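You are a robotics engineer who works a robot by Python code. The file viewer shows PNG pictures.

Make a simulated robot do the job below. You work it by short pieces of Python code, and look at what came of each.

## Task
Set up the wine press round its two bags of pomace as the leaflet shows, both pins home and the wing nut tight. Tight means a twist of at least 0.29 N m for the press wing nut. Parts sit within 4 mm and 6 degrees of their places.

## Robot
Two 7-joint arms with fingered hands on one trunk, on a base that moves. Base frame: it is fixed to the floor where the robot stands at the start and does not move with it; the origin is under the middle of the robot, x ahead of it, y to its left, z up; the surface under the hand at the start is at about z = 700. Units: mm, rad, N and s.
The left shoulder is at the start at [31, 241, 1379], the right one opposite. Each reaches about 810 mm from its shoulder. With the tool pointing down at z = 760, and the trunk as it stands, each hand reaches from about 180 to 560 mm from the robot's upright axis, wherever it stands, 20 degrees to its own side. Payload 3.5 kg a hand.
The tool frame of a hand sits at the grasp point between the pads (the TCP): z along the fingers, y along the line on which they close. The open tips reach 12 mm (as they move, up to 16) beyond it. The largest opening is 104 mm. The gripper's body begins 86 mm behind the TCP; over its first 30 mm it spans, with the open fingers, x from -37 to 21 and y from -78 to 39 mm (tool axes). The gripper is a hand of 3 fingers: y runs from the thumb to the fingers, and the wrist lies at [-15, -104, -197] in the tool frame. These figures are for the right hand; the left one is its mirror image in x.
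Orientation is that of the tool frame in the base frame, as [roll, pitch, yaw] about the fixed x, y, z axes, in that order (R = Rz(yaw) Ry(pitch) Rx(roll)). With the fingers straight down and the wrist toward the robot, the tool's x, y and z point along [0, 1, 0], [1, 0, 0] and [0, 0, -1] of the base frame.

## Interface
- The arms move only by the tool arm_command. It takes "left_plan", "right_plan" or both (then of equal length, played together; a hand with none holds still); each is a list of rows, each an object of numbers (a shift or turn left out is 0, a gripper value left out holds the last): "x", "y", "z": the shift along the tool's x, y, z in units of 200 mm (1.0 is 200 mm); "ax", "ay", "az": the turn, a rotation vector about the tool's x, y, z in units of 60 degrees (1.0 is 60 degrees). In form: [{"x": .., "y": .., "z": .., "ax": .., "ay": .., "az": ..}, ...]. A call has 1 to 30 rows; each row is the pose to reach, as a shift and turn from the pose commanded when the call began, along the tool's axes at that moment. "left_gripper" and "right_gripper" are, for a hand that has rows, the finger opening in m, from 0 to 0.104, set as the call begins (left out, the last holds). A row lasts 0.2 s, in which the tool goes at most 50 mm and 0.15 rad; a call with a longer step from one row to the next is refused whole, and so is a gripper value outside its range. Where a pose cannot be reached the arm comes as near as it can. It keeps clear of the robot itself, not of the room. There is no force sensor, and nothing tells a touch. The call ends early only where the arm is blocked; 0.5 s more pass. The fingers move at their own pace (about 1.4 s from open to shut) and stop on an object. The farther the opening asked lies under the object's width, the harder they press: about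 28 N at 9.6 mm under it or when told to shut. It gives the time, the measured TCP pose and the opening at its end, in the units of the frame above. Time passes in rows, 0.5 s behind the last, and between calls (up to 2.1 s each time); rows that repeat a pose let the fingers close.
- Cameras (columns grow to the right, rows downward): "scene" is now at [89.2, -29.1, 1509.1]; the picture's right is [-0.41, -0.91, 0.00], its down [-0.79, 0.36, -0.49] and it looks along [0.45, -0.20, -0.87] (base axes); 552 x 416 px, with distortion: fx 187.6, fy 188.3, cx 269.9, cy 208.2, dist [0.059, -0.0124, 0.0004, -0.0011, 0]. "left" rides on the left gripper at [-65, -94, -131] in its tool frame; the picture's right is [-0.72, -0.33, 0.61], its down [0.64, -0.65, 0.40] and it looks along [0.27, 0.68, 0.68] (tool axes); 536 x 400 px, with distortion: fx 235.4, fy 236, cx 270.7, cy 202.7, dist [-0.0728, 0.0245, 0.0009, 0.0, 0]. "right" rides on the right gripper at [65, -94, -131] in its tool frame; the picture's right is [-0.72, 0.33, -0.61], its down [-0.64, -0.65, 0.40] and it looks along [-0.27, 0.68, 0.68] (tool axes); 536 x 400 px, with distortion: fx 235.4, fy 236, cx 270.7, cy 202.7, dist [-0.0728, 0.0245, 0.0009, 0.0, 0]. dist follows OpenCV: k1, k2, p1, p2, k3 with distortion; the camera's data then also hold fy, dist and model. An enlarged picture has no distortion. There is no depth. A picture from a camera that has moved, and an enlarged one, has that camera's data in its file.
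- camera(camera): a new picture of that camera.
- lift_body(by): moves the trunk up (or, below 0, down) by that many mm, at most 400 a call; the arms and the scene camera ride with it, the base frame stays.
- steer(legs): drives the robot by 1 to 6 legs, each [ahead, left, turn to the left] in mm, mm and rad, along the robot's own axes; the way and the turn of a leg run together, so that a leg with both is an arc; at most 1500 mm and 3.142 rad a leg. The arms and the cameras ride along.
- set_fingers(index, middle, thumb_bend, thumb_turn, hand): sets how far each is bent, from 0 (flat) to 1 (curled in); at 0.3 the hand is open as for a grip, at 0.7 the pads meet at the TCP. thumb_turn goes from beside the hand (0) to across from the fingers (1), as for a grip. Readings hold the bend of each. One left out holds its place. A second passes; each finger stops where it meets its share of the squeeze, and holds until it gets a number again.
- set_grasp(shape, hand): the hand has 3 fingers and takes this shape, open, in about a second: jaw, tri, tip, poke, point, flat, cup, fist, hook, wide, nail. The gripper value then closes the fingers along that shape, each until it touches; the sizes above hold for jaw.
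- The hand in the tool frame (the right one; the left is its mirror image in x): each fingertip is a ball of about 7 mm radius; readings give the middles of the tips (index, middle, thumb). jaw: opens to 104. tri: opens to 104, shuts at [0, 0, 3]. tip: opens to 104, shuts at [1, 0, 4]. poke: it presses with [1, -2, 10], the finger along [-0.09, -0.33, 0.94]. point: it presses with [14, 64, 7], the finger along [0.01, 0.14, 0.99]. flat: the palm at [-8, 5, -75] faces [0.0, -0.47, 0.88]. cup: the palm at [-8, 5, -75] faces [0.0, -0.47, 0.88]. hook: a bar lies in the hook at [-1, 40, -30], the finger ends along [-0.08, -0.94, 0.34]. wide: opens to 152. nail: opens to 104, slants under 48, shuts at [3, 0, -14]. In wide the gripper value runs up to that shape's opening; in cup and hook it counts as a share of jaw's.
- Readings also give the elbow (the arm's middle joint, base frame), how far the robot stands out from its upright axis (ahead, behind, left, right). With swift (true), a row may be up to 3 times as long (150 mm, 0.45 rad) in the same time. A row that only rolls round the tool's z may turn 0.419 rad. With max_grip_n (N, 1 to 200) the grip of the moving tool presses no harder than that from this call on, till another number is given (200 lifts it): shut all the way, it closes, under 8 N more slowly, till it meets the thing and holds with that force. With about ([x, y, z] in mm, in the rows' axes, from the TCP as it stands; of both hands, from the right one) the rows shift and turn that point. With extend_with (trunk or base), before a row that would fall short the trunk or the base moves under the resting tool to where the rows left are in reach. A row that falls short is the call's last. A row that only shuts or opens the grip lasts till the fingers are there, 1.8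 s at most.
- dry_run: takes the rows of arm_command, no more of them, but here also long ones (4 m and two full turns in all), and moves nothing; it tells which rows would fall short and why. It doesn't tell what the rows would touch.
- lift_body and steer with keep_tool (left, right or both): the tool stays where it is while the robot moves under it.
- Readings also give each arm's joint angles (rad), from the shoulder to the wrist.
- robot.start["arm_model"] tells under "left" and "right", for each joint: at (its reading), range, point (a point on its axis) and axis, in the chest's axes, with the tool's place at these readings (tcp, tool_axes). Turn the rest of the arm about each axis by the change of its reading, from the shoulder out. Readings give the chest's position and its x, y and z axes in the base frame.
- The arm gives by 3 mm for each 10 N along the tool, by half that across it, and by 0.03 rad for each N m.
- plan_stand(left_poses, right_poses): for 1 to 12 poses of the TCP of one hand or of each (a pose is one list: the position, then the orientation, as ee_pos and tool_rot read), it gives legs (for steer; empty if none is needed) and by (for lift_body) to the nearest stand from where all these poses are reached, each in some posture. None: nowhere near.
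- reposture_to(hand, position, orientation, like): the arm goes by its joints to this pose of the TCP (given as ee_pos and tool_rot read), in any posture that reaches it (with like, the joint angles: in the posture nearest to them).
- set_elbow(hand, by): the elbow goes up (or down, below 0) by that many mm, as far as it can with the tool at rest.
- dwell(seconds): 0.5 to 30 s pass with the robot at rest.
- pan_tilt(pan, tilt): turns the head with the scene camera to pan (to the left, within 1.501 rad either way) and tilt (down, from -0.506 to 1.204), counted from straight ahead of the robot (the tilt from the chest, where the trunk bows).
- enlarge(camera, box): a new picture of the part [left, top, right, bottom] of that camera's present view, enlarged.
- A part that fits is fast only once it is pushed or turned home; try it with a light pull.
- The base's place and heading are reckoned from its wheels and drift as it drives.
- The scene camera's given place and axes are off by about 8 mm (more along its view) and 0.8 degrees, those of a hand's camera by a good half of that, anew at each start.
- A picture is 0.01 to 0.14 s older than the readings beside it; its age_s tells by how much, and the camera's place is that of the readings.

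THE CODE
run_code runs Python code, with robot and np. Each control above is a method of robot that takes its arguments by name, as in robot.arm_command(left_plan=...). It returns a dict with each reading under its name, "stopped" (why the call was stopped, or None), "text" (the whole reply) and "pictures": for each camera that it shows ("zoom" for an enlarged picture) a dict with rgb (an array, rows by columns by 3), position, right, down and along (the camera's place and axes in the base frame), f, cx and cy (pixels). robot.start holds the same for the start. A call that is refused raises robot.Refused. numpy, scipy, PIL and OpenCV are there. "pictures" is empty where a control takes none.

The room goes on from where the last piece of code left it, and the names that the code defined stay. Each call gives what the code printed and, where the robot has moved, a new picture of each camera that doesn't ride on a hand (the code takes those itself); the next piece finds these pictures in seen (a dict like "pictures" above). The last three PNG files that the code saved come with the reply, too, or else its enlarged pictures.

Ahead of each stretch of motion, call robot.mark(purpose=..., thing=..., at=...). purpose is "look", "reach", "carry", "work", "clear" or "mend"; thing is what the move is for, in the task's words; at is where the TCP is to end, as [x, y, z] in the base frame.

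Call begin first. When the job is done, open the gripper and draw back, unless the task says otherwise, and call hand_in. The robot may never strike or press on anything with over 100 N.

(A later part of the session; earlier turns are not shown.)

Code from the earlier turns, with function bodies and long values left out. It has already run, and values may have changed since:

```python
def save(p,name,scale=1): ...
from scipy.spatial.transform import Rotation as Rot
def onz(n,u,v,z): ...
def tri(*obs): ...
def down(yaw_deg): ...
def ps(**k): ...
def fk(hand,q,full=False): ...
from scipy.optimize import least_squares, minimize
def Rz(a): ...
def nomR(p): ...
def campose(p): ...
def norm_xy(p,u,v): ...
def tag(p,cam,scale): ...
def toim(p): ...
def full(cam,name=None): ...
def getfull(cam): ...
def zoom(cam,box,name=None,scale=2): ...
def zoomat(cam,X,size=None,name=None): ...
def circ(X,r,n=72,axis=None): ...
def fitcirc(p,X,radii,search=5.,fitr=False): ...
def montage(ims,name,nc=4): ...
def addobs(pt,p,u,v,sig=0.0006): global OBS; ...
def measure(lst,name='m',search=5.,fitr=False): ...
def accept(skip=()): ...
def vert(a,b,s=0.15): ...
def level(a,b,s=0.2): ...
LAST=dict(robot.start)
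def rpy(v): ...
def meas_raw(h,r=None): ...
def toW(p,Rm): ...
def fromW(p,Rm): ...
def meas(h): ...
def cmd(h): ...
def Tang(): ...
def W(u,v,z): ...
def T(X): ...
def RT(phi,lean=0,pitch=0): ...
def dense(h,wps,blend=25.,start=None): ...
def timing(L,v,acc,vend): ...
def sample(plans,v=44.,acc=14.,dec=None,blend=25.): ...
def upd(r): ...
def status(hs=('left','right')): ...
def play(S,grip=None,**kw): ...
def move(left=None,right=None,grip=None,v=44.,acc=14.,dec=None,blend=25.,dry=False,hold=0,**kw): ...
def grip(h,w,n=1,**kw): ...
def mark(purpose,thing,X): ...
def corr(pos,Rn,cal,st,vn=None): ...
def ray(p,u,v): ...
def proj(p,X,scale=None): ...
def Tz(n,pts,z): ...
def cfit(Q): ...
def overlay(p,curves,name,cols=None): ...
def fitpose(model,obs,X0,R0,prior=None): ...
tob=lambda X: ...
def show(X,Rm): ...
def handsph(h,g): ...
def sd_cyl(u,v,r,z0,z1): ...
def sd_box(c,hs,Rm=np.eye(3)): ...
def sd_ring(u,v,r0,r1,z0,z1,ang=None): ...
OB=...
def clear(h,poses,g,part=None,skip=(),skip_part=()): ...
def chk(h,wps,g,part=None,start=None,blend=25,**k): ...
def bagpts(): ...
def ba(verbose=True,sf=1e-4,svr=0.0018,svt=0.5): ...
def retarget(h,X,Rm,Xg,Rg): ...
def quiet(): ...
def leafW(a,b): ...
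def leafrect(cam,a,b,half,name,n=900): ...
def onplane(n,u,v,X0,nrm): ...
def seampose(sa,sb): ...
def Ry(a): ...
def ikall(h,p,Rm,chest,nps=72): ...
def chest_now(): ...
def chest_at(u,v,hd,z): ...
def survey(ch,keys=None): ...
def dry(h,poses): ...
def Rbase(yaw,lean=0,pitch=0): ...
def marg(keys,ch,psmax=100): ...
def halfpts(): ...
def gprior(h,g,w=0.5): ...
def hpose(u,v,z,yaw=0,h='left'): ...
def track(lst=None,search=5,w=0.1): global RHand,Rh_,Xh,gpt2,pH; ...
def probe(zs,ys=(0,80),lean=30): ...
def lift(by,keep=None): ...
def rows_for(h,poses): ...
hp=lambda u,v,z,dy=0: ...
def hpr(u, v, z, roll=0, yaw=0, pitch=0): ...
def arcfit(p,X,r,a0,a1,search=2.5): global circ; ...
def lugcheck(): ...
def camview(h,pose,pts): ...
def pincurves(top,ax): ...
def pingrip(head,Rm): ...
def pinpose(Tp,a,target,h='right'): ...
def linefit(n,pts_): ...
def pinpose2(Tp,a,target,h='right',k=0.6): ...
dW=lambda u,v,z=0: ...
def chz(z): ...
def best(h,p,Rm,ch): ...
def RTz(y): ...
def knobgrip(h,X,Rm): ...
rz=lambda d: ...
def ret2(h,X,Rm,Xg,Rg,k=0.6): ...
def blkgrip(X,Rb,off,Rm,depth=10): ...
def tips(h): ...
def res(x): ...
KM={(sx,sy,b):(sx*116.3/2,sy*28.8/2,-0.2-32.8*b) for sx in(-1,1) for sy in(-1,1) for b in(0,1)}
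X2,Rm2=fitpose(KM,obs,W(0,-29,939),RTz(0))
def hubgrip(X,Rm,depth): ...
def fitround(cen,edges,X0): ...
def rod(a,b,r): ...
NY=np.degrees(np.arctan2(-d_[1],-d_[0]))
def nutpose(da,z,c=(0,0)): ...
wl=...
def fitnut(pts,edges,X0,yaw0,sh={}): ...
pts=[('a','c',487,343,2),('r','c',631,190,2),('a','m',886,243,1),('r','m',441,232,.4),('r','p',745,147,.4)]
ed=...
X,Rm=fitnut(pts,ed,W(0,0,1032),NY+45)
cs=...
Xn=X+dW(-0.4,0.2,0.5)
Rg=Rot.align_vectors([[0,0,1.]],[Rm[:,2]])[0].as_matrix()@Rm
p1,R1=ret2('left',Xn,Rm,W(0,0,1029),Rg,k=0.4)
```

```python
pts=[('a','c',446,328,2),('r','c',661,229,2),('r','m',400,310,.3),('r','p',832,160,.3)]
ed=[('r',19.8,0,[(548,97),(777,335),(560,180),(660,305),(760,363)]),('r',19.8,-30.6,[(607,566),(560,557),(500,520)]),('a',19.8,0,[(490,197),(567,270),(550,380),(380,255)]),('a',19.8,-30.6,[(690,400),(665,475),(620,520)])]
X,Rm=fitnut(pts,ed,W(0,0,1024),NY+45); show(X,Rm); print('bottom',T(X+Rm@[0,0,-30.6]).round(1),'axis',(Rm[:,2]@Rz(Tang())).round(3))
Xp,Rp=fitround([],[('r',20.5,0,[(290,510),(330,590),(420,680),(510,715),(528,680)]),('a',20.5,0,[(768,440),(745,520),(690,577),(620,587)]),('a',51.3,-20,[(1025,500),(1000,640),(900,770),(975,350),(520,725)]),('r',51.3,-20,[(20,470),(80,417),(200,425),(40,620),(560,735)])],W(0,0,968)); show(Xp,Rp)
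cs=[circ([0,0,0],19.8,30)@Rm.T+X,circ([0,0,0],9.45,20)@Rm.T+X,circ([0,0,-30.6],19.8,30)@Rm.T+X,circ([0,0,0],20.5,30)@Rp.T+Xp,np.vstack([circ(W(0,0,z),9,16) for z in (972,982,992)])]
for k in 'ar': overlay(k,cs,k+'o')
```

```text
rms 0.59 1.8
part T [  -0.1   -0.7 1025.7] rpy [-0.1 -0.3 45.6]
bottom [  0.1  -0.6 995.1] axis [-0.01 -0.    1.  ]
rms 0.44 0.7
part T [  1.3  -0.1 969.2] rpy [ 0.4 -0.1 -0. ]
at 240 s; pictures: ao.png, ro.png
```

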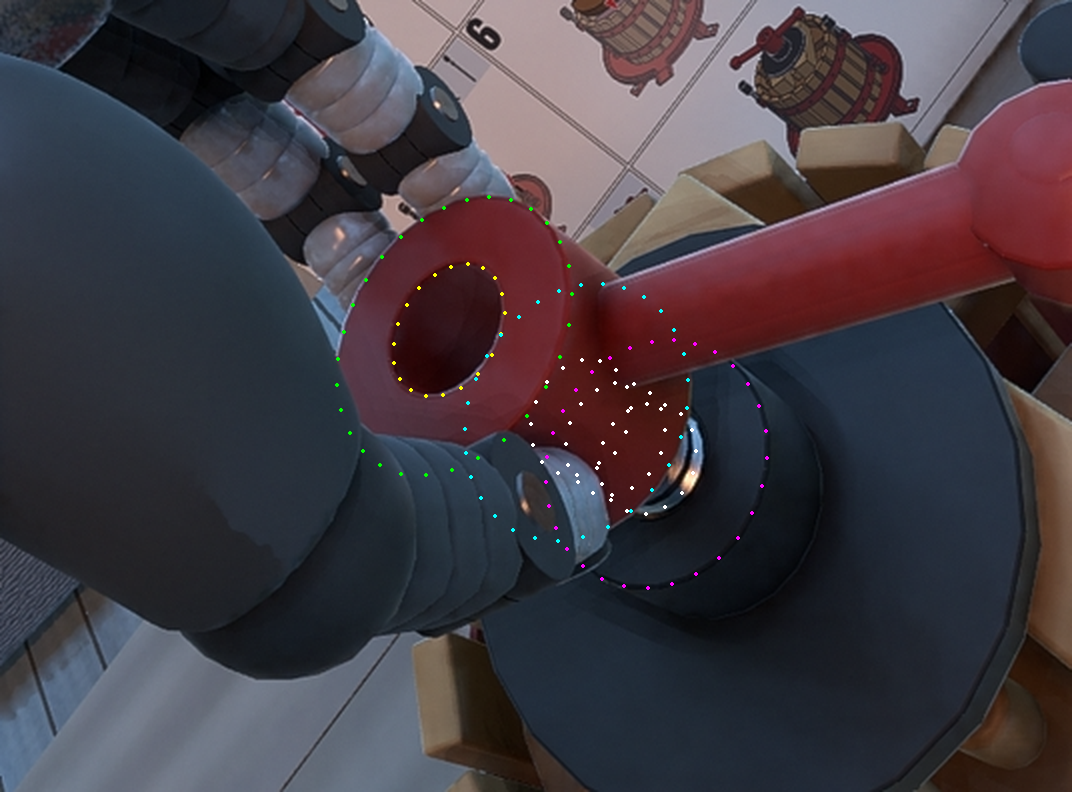

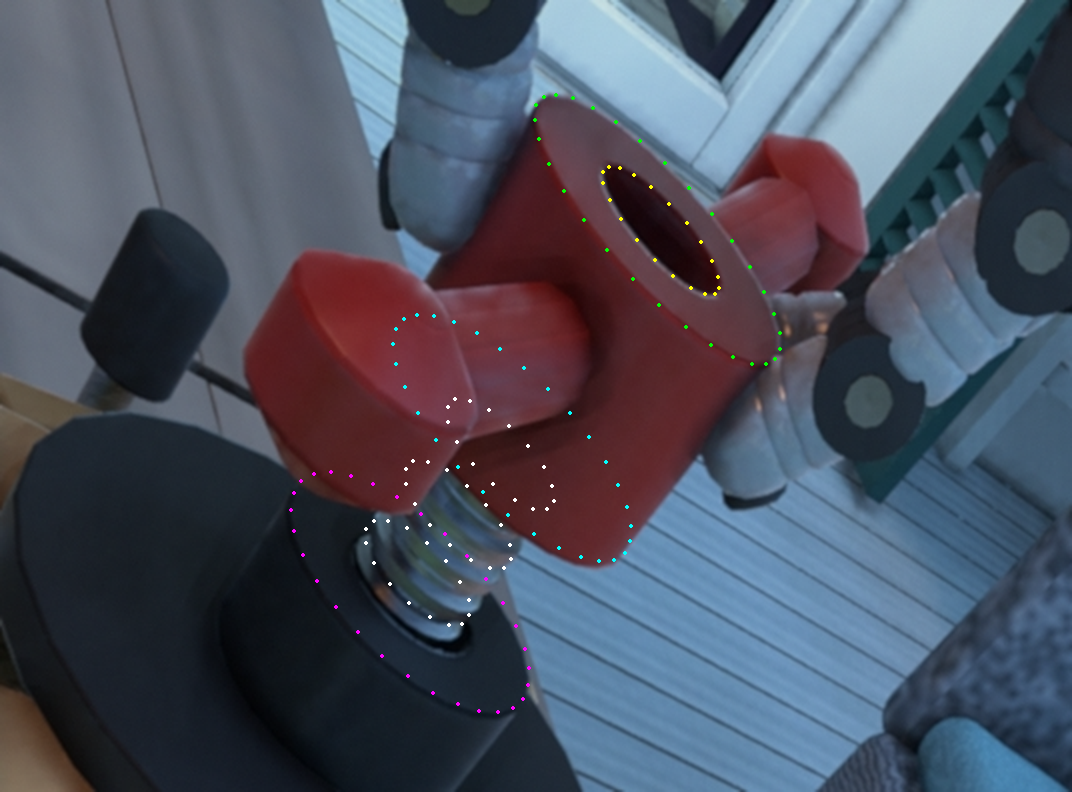

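```python
pl,Rl=cmd('left'); offA=dW(-0.8,-0.6); c0=T(pl+offA)[:2]; z0=pl[2]+2.0
angs=np.r_[3,9,np.arange(17,178,8.0),182,184]
def tw(a):
    k=min(1,a/90); c=c0*(1-k); return (W(c[0],c[1],z0-a/360*4.1)-rz(-a)@offA,rz(-a)@Rl)
poses=[tw(a) for a in angs]
print(dry('left',poses))
mark('work','wing nut',poses[-1][0])
play({'left':poses})
print(LAST['left_fingertips'])
zoomat('left',W(0,0,1005),200,'a'); zoomat('right',W(0,0,1000),160,'r'); zoomat('scene',W(0,0,1005),220,'b')
```

```text
every row is in reach
left fingertips at the last pose, as now bent (base frame): [[403.0, -239.0, 1011.0], [391.0, -253.0, 1011.0], [430.0, -277.0, 1007.0]]
EXTRA {"left joints allow a turn about the tool's z of": [0.698, -5.061]}
t 245.0 rows 25
left T [   0.3    0.4 1015.7] err [1.1 0.9 3.6] [-0.02  0.27  0.26] grip 25.7 q [ 1.28 -0.22 -1.45  0.5   1.72 -1.98 -2.4 ] elbow T [ -41.  161. 1263.]
[[-4.5, 22.4, 5.4], [10.6, 21.1, 3.4], [1.8, -24.7, 1.9]]
at 245 s; pictures: scene, a.png, r.png, b.png
```

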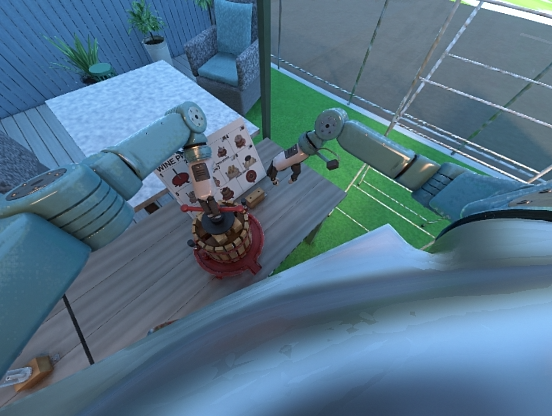

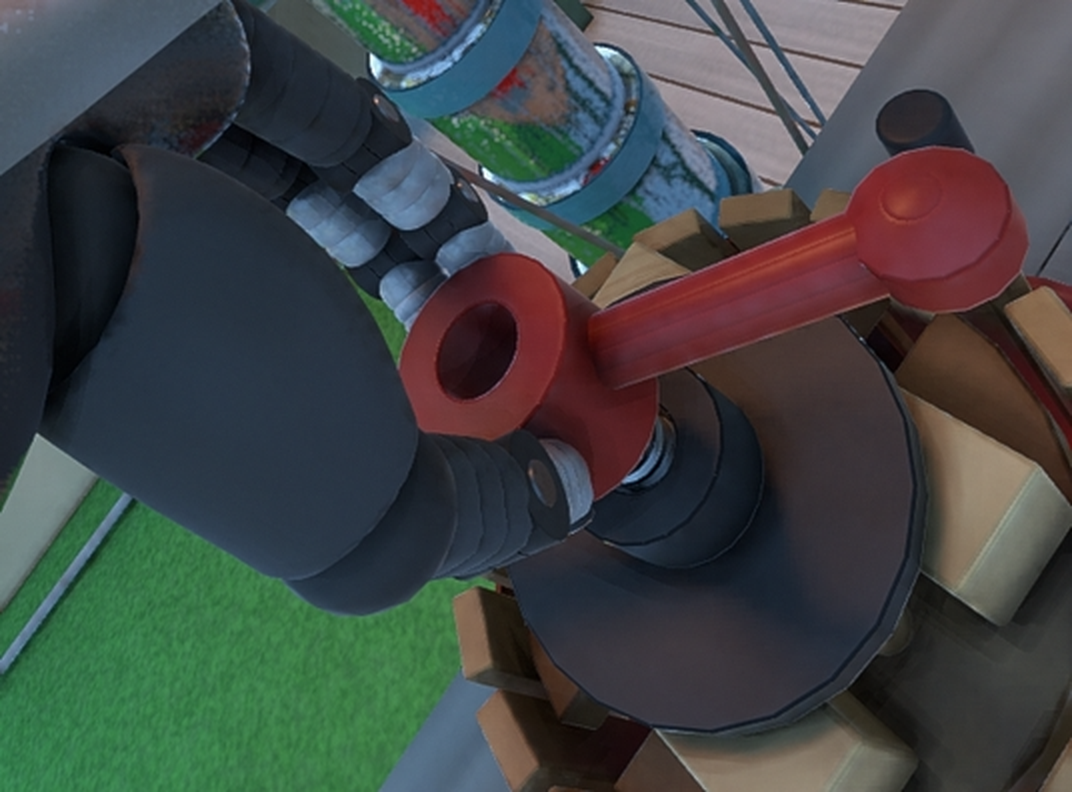

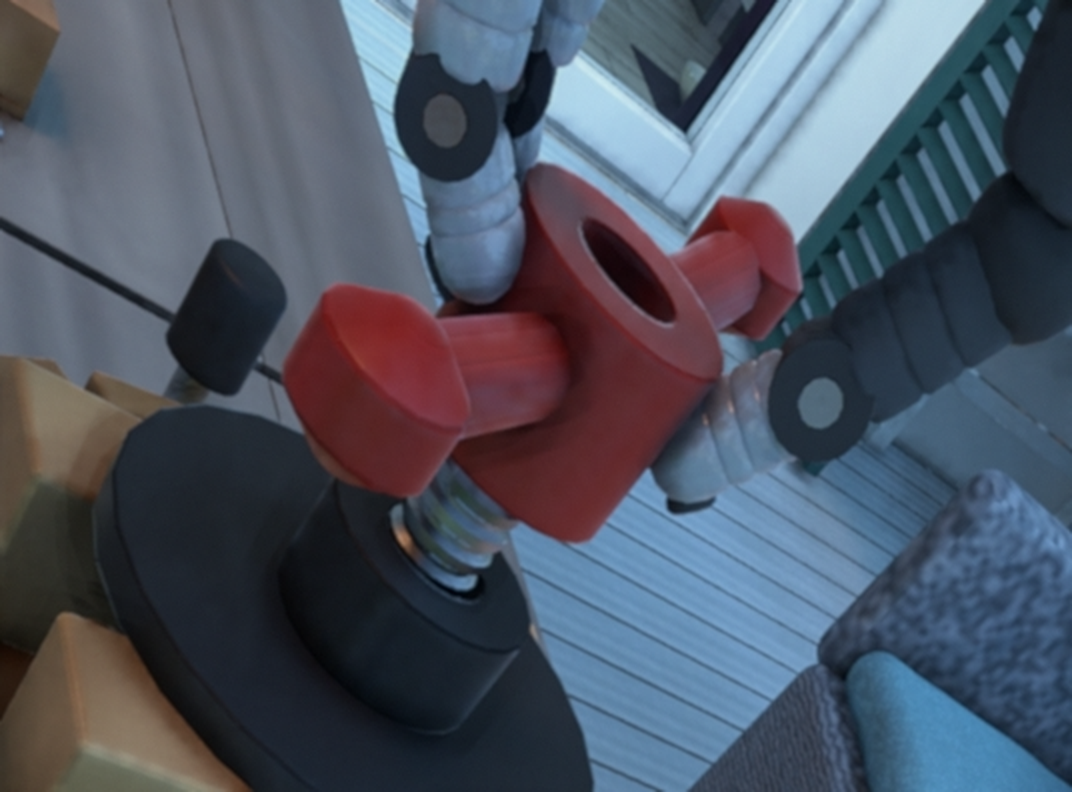

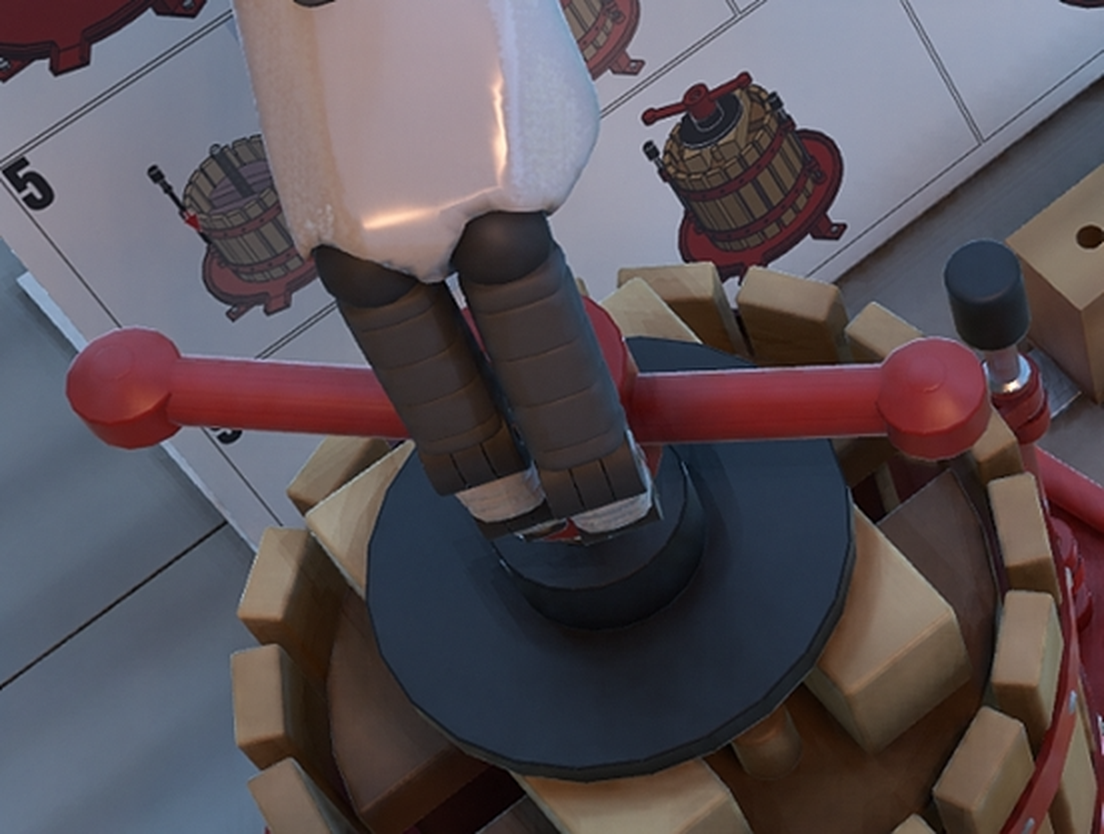

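```python
def zaxis(n,u,v):
    o,d=ray(n,u,v); o=T(o); d=d@Rz(Tang()); t=-(o[:2]@d[:2])/(d[:2]@d[:2]); q=o+t*d; return q.round(2)
print('nut top',zaxis('r',629,270),'ends',Tz('b',[(112,372),(941,380)],1018.5).round(1).tolist())
pl,Rl=cmd('left')
play({'left':[(pl+[0,0,3.5],Rl),(pl+[0,0,6],Rl)]})
zoomat('right',W(0,0,1000),160,'r')
```

```text
nut top [  -0.38    0.25 1024.11] ends [[58.7, 56.0], [-55.5, -57.3]]
EXTRA {"left joints allow a turn about the tool's z of": [0.698, -4.887]}
t 245.6 rows 2
left T [  -1.2   -0.  1016.1] err [-0.3  0.5 -2. ] [-0.14  0.13 -0.03] grip 25.6 q [ 1.29 -0.21 -1.5   0.53  1.78 -1.96 -2.39] elbow T [ -40.  162. 1265.]
at 246 s; pictures: scene, r.png
```

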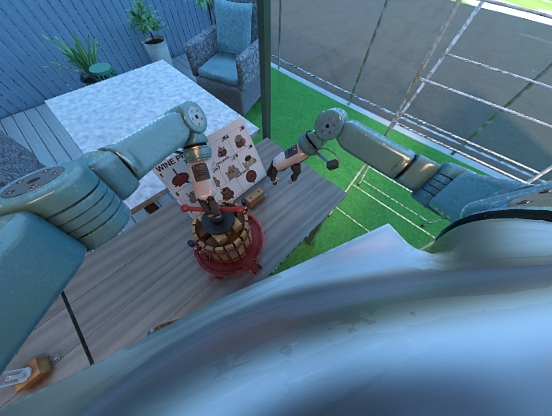

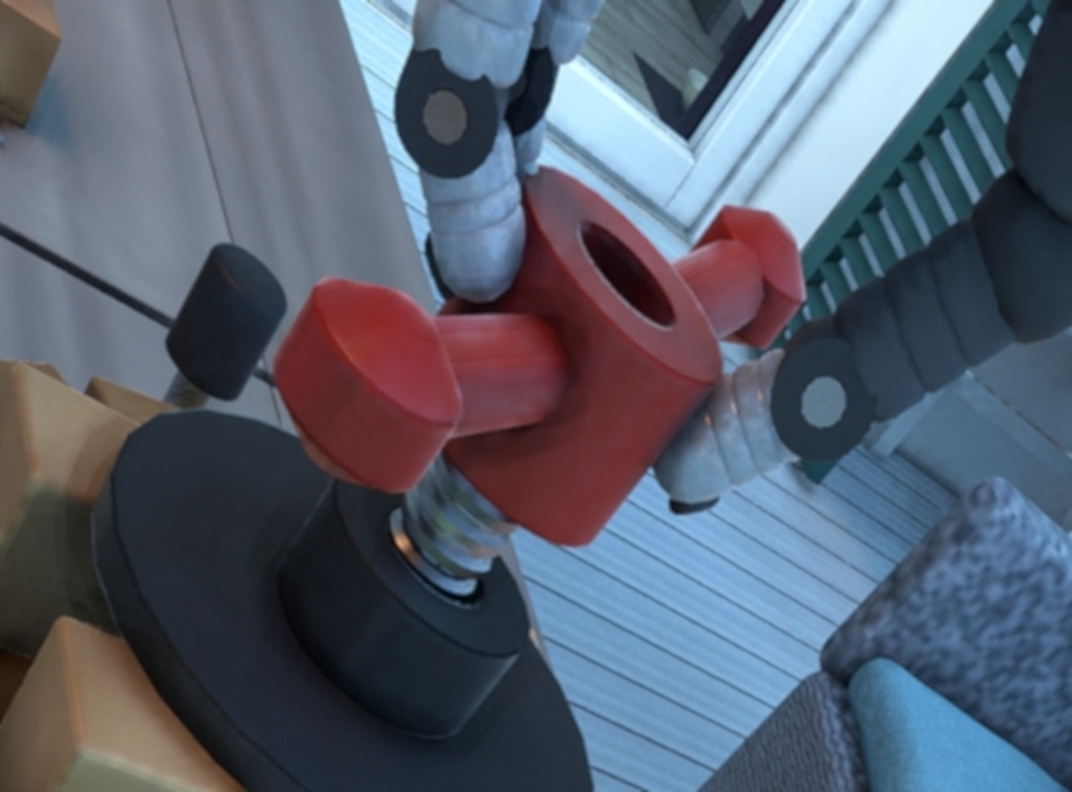

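```python
pl,Rl=cmd('left')
RS=RT(-75,0,20); TH=np.array([0,-60,2.])
NZ=1023.8; WA=43.5; PITCH=4.1; RSP=51.
def spinpose(a,ztop,r=RSP): return (W(r*np.cos(np.radians(a)),r*np.sin(np.radians(a)),ztop-16.5)-RS@TH,RS)
a0=WA+38
st=spinpose(a0,NZ); print(T(st[0]))
wl=[(pl+[0,0,34],Rl),(W(3,0,1062),RT(-165,0,13)),(W(10,0,1068),RT(-118,0,18)),(st[0]+[0,0,38],RS),st]
OB['nutA']=sd_cyl(0,0,19.8,NZ-30.6,NZ); e_=78*np.array([np.cos(np.radians(WA)),np.sin(np.radians(WA))])
OB['nutW']=rod((*e_,NZ-11),(*-e_,NZ-11),7); OB['nutK1']=sd_cyl(*e_,11.5,NZ-20,NZ-3); OB['nutK2']=sd_cyl(*-e_,11.5,NZ-20,NZ-3)
chk('left',wl,104,blend=18)
S=sample({'left':wl},blend=18)['left']; print(len(S))
circ_=[spinpose(a0-k*45,NZ-k*2.5) for k in range(1,11)]
print(dry('left',S[1::2]+[S[-1]]+circ_))
OB['sweep']=sd_cyl(0,0,90,NZ-20,NZ-3); clear('left',[spinpose(a0-k*15,NZ) for k in range(24)],104,skip=('nutW','nutK1','nutK2','sweep'))
Sx=handsph('left',104); print((Sx[:,:3]@RS.T+st[0])[:,2].round()-Sx[:,3]-NZ)
```

```text
[  21.95   -3.36 1029.7 ]
clear (mm, step of 208, sphere): {('hand', 'nutA'): (21.0, 203, 0), ('hand', 'nutW'): (14.3, 205, 0), ('hand', 'nutK1'): (17.3, 116, 0)}
22
every row is in reach
left fingertips at the last pose, as now bent (base frame): [[446.0, -362.0, 1009.0], [461.0, -362.0, 1009.0], [457.0, -319.0, 996.0]]
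clear (mm, step of 24, sphere): {('hand', 'nutA'): (10.1, 10, 1)}
[-25.8 -13.8   6.2  26.2  42.2  60.2  15.2  32.2  50.2  66.2  15.2  32.2  50.2  66.2  77.2  77.2  72.2  76.2  79.2  97.2  77.2  98.2]
at 246 s; pictures: scene
```

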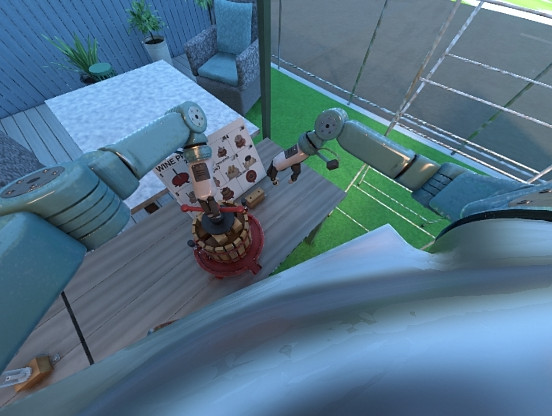

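```python
pl,Rl=cmd('left')
mark('reach','wing nut',st[0])
play({'left':[(pl+[0,0,-2],Rl),(pl+[0,0,-2],Rl)]+S},{'left':104})
print(LAST['left_fingertips'],tips('left').round(1))
zoomat('left',W(0,0,1005),230,'a'); zoomat('right',W(0,0,1000),200,'r'); zoomat('scene',W(0,0,1005),240,'b')
```

```text
EXTRA {"left joints allow a turn about the tool's z of": [0.349, -1.92]}
t 250.8 rows 24
left T [  25.    -2.9 1031.5] err [3.1 0.5 1.8] [-0.06  0.1   0.25] grip 97.9 q [ 0.85  0.69 -1.27  2.    0.6  -0.66  0.44] elbow T [ -31.  436. 1183.]
[[-5.8, 56.6, 2.5], [11.2, 58.8, 3.2], [0.1, -60.2, 2.7]] [[  33.7  -56.5 1048.5]
 [  50.7  -54.3 1048.6]
 [  10.5   50.8 1008.3]]
at 257 s; pictures: scene, a.png, r.png, b.png
```

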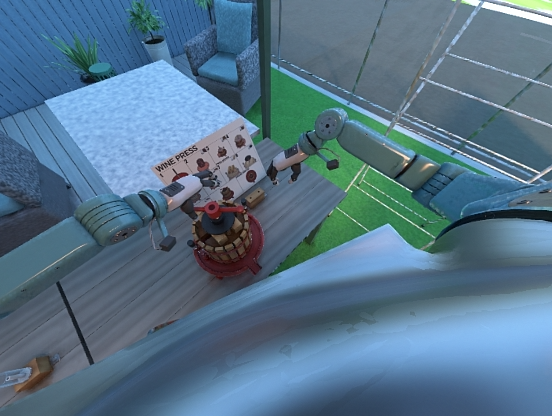

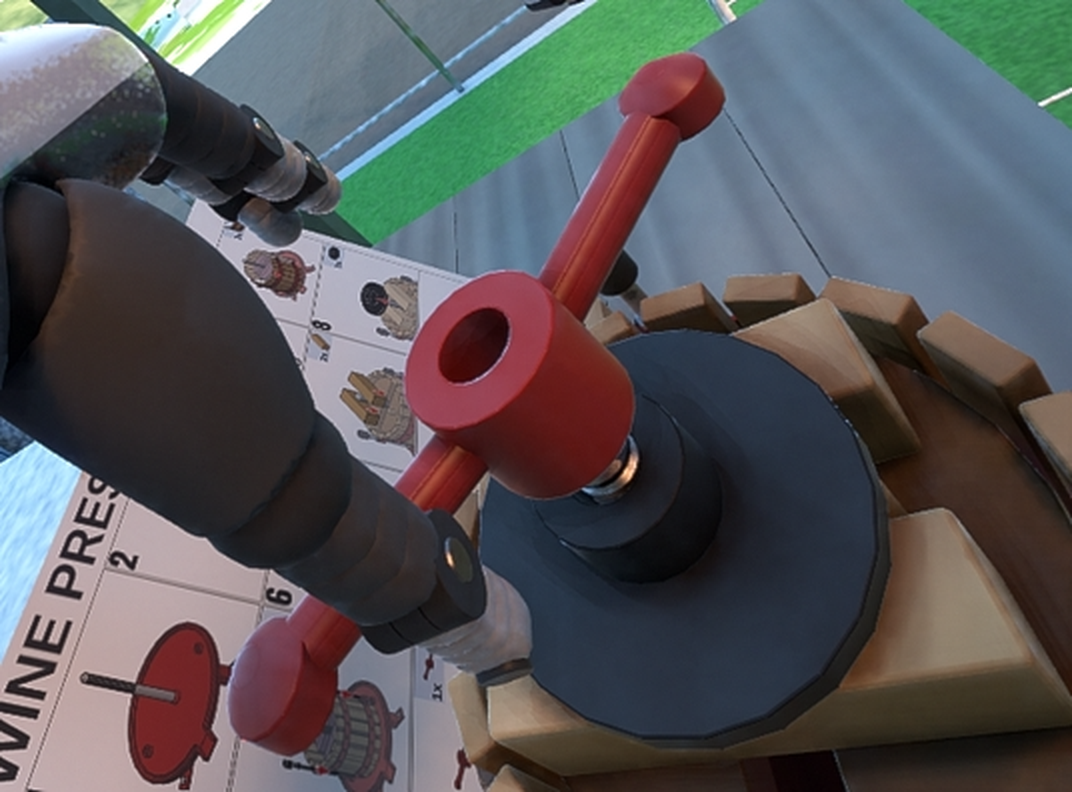

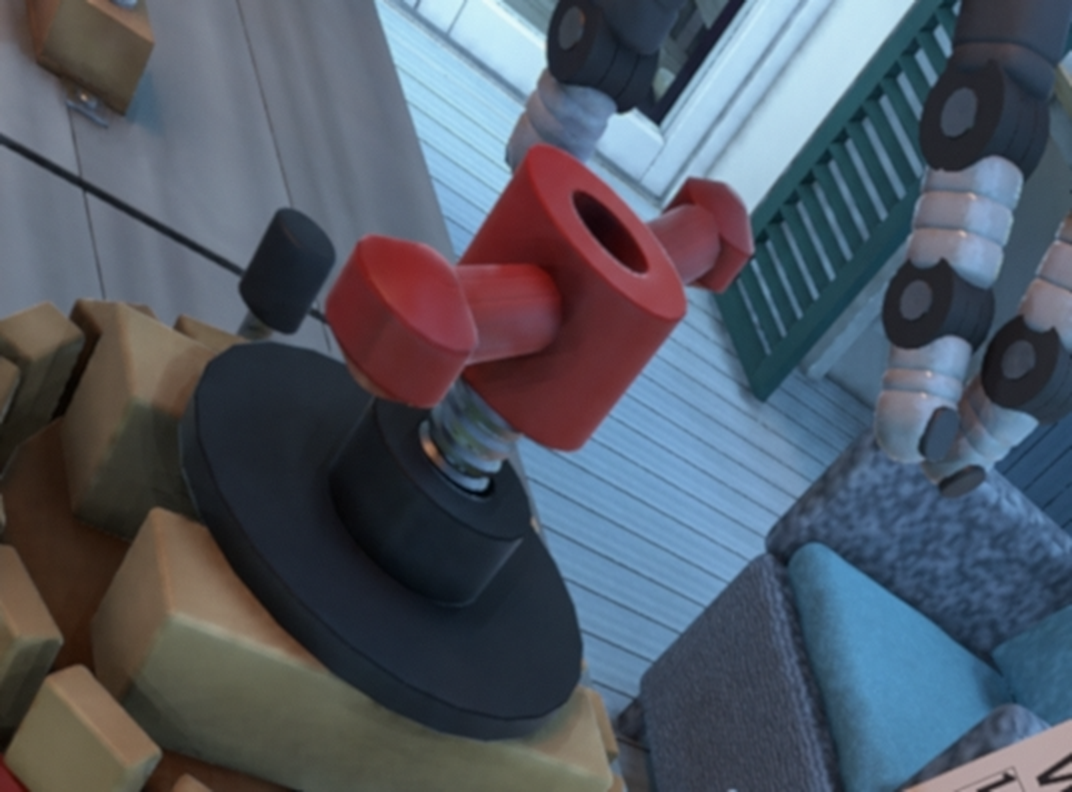

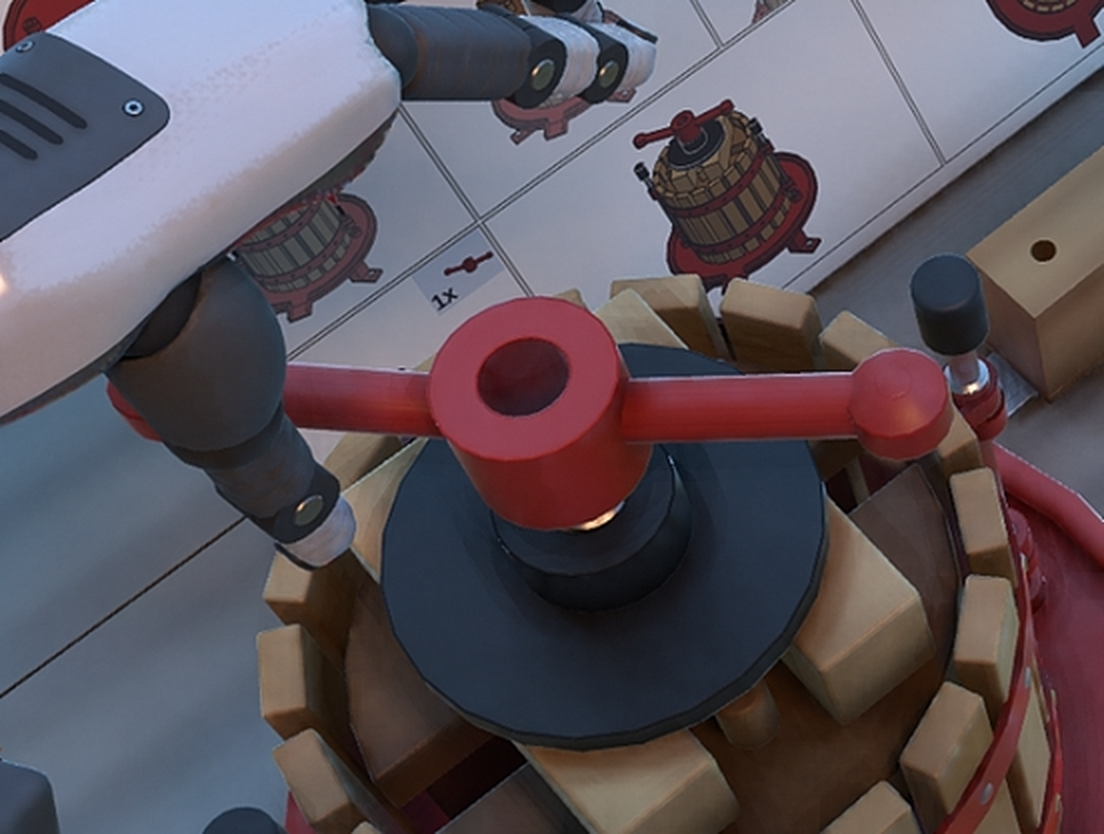

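```python
print('nut top',T(tri(('r',610,232),('b',523,375),('a',474,346))[0]).round(2), zaxis('r',610,232))
def wingangle(n,u,v,z):
    q=Tz(n,[(u,v)],z)[0]; return np.degrees(np.arctan2(q[1],q[0])).round(1), np.hypot(*q).round(1)
print(wingangle('b',897,386,NZ-3.5))
def spin(a_from,steps,z_at,r=RSP):
    A=a_from-np.cumsum(steps); return A,[spinpose(a,z_at(a),r) for a in A]
ac=WA+17
z_at=lambda a:NZ-max(0,ac-a)/360*PITCH
A,poses=spin(a0,[12,18,24]+[30]*25+[22,12],z_at)
mark('work','wing nut',poses[-1][0])
play({'left':poses}); acur=A[-1]; print(acur,z_at(acur),tips('left').round(1))
zoomat('left',W(0,0,1000),230,'a'); zoomat('right',W(0,0,1000),200,'r'); zoomat('scene',W(0,0,1005),240,'b')
```

```text
nut top [   0.27    0.23 1023.61] [  -0.17    0.11 1023.43]
(np.float64(-135.3), np.float64(77.8))
EXTRA {"left joints allow a turn about the tool's z of": [0.175, -1.745]}
t 263.7 rows 30
left T [  57.3  -84.1 1021.4] err [1.9 0.  1. ] [0.07 0.08 0.19] grip 91.6 q [ 1.    0.44 -1.36  1.67  0.68 -0.59  0.41] elbow T [  -3.  357. 1190.]
-756.5 1014.4952777777777 [[  65.9 -137.8 1038.3]
 [  82.9 -135.6 1038.4]
 [  45.5  -34.1 1001.9]]
at 270 s; pictures: scene, a.png, r.png, b.png
```

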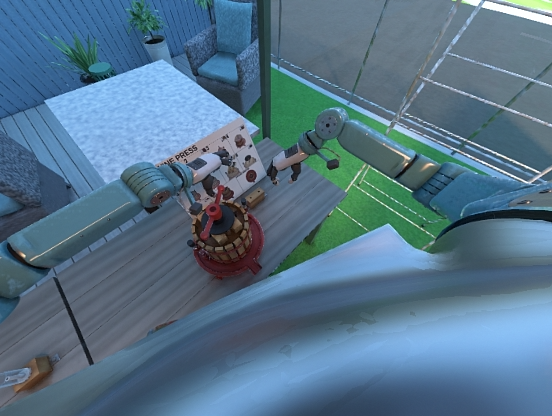

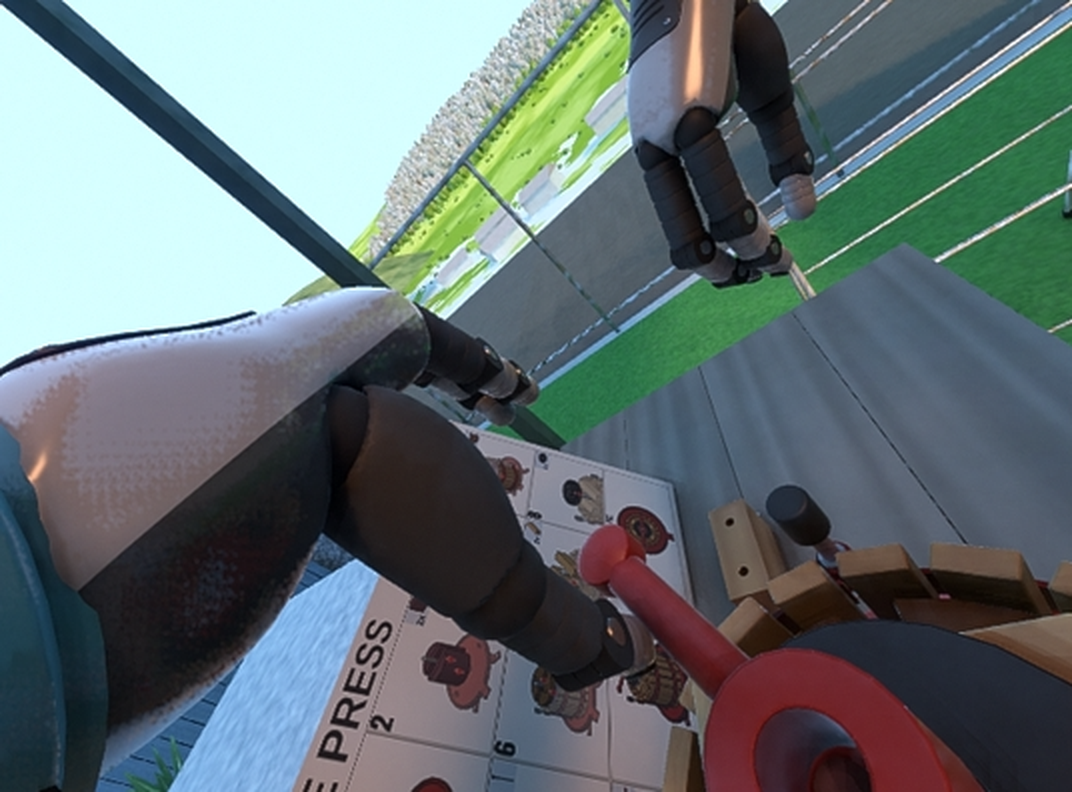

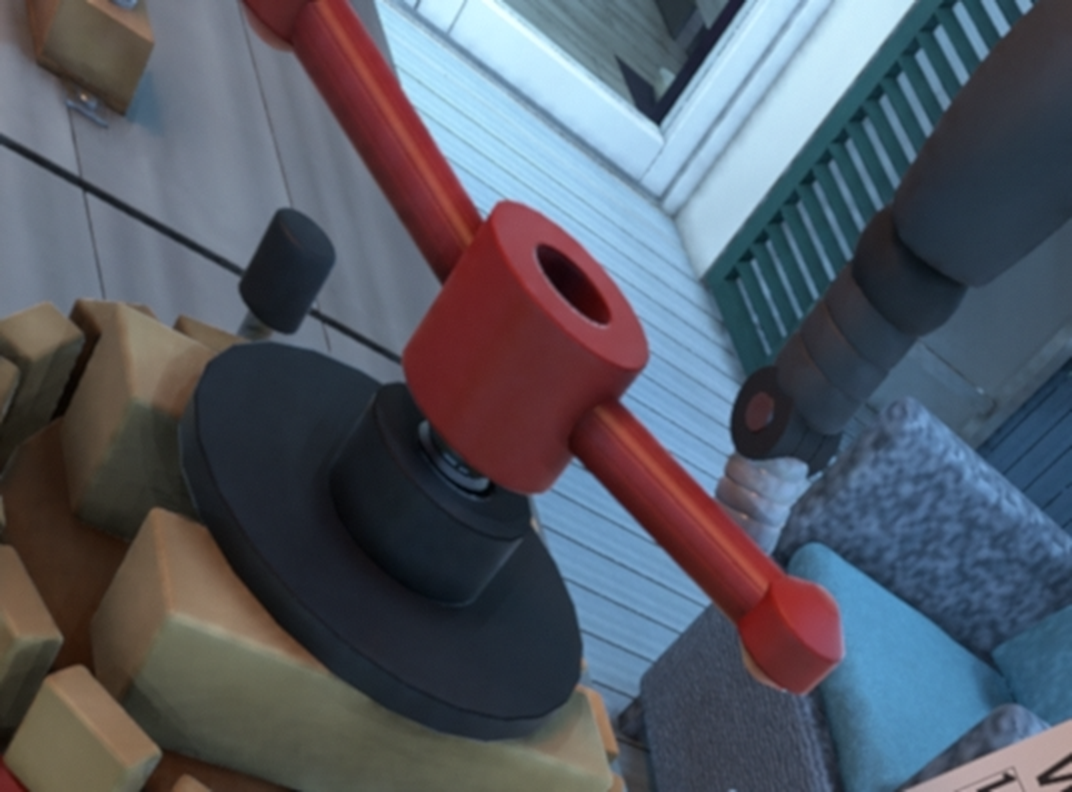

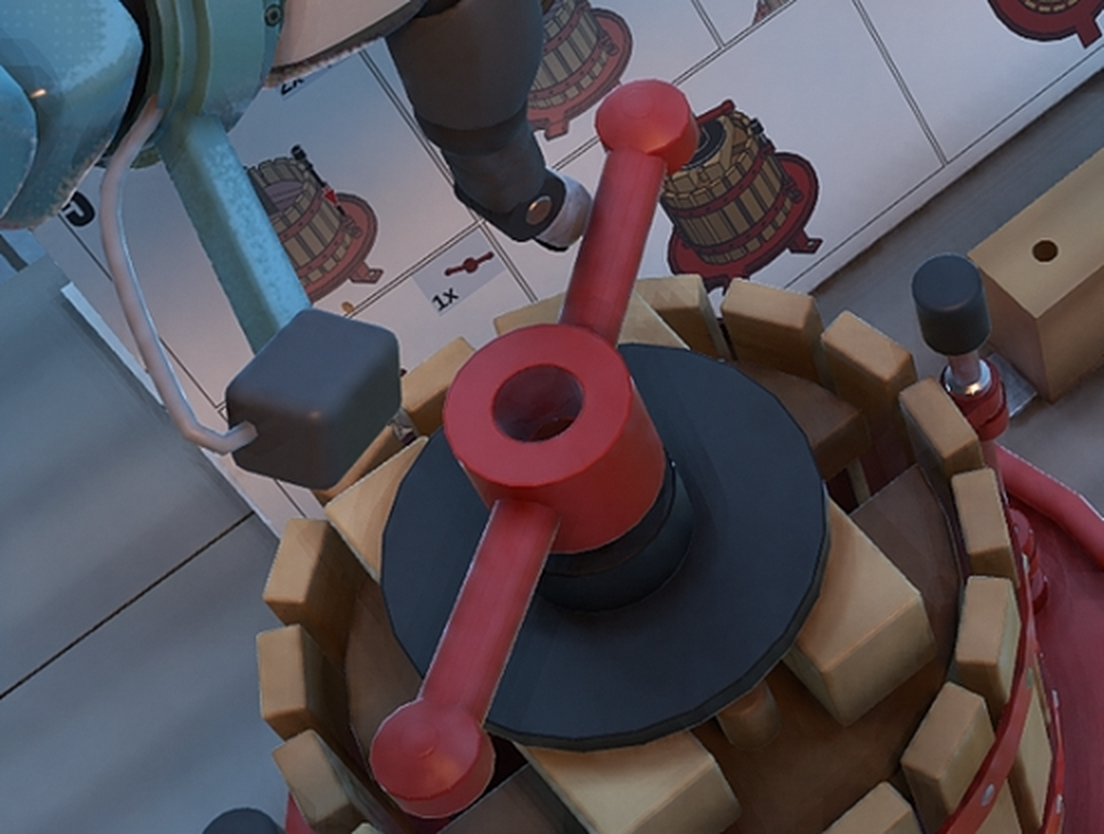

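```python
print(LAST['left_fingertips'],LAST['left_bend'])
Z=T(tri(('r',573,284),('b',538,402))[0]); print(Z.round(2),zaxis('r',573,284),zaxis('b',538,402))
NZ2=zaxis('r',573,284)[2]
w1=wingangle('b',641,117,NZ2-3.5); w2=wingangle('b',425,752,NZ2-3.5); print(w1,w2)
turned=44.7-(w1[0]-720); print('turned',turned,'pitch',(1023.43-NZ2)/turned*360)
zoomat('right',W(0,0,980),90,'r')
Xp=W(0.5,0,969.0)
overlay('r',[circ(W(0,0,NZ2-30.6),19.8,40),circ(Xp,20.5,40),circ(W(0,0,NZ2),19.8,40)],'ro')
```

```text
[[-5.8, 56.6, 2.5], [11.2, 58.8, 3.2], [1.7, -54.9, 0.8]] [0.31, 0.3, 0.38, 0.98]
[  -0.17    0.12 1012.06] [  -0.17    0.11 1012.07] [   0.02    0.08 1011.74]
(np.float64(-52.9), np.float64(77.5)) (np.float64(126.9), np.float64(79.0))
turned 817.6 pitch 5.001956947162382
at 272 s; pictures: r.png, ro.png
```

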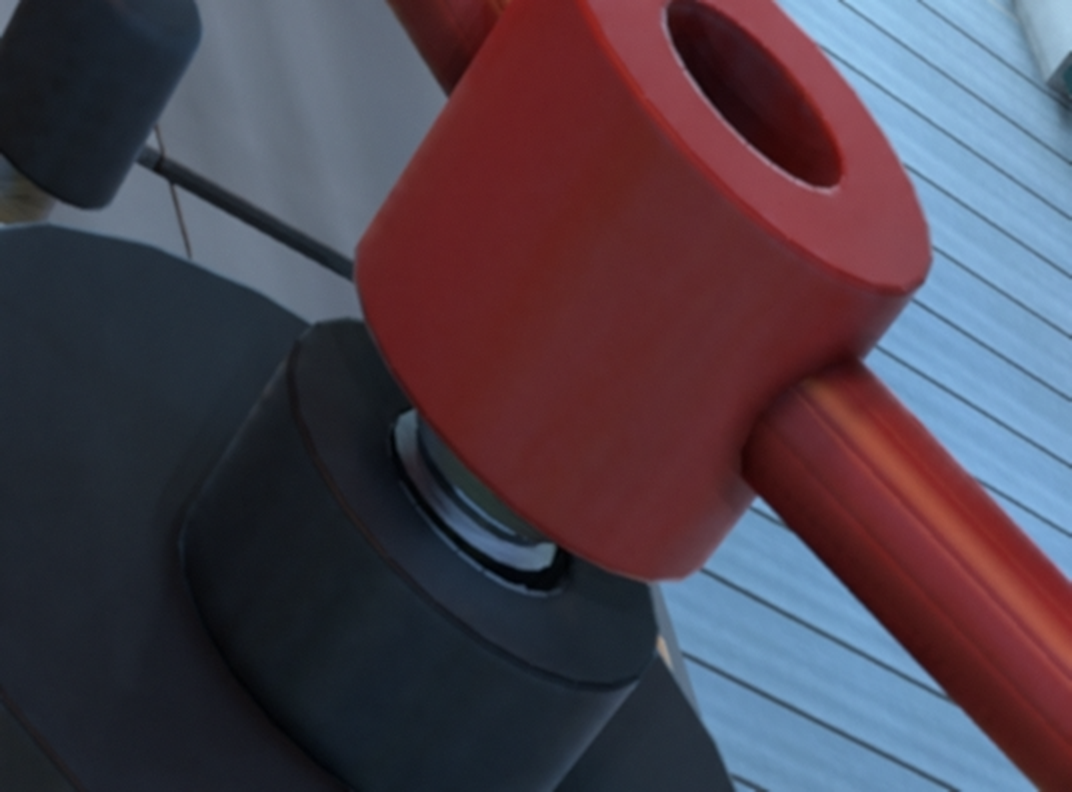

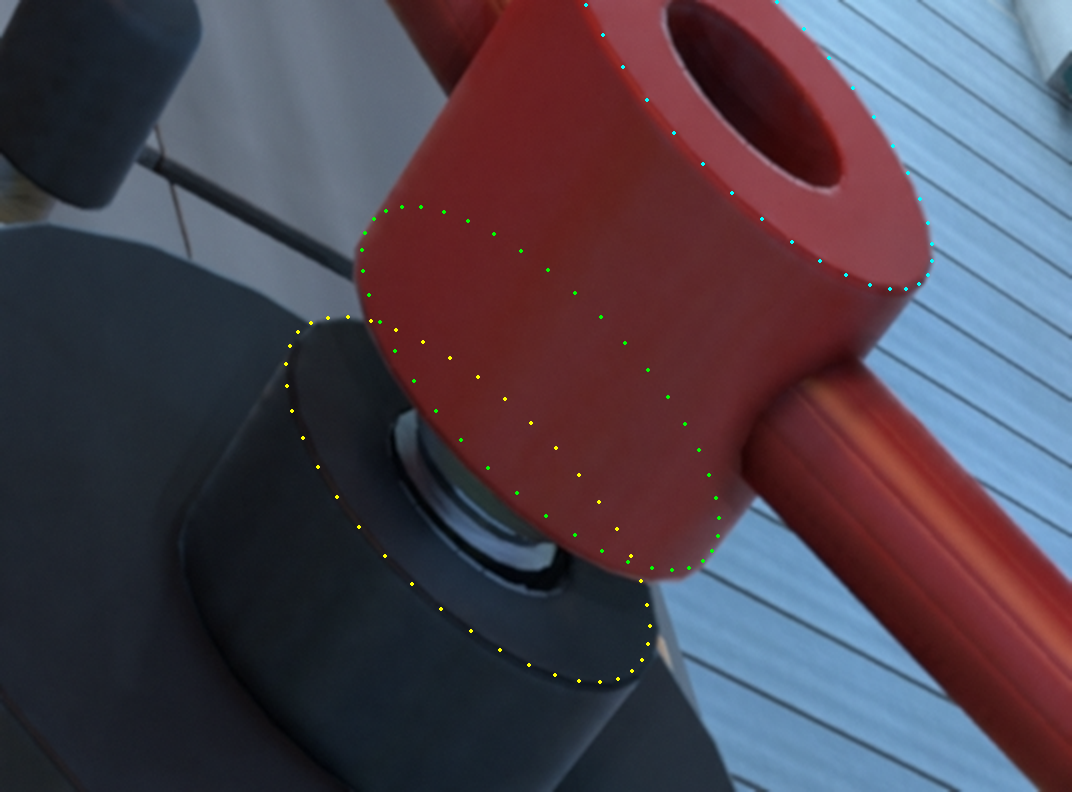

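```python
PITCH=5.0; ac=acur; z_at=lambda a:NZ2-1.0-max(0,ac-a)/360*PITCH
steps=[10,18,24]+[29.5]*23+[24,14]; print(sum(steps))
A,poses=spin(acur,steps,z_at,r=50)
mark('work','wing nut',poses[-1][0])
play({'left':poses},{'left':104}); acur=A[-1]; print(acur,z_at(acur),tips('left').round(1),LAST['left_fingertips'])
zoomat('right',W(0,0,980),90,'r1'); zoomat('right',W(0,0,1000),200,'r'); zoomat('scene',W(0,0,1005),240,'b')
```

```text
768.5
EXTRA {"left joints allow a turn about the tool's z of": [0.349, -1.396]}
t 278.4 rows 28
left T [  21.1 -103.7 1008.3] err [ 2.3 -0.1  2. ] [-0.14 -0.04  0.19] grip 91.1 q [ 0.92  0.36 -1.35  1.69  0.51 -0.65  0.51] elbow T [ -19.  338. 1172.]
-1525.0 1000.396388888889 [[  29.6 -157.4 1025.4]
 [  46.6 -155.1 1025.5]
 [   8.7  -54.   988.2]] [[-5.8, 56.6, 2.5], [11.2, 58.8, 3.2], [1.1, -55.0, 1.2]]
at 283 s; pictures: scene, r1.png, r.png, b.png
```

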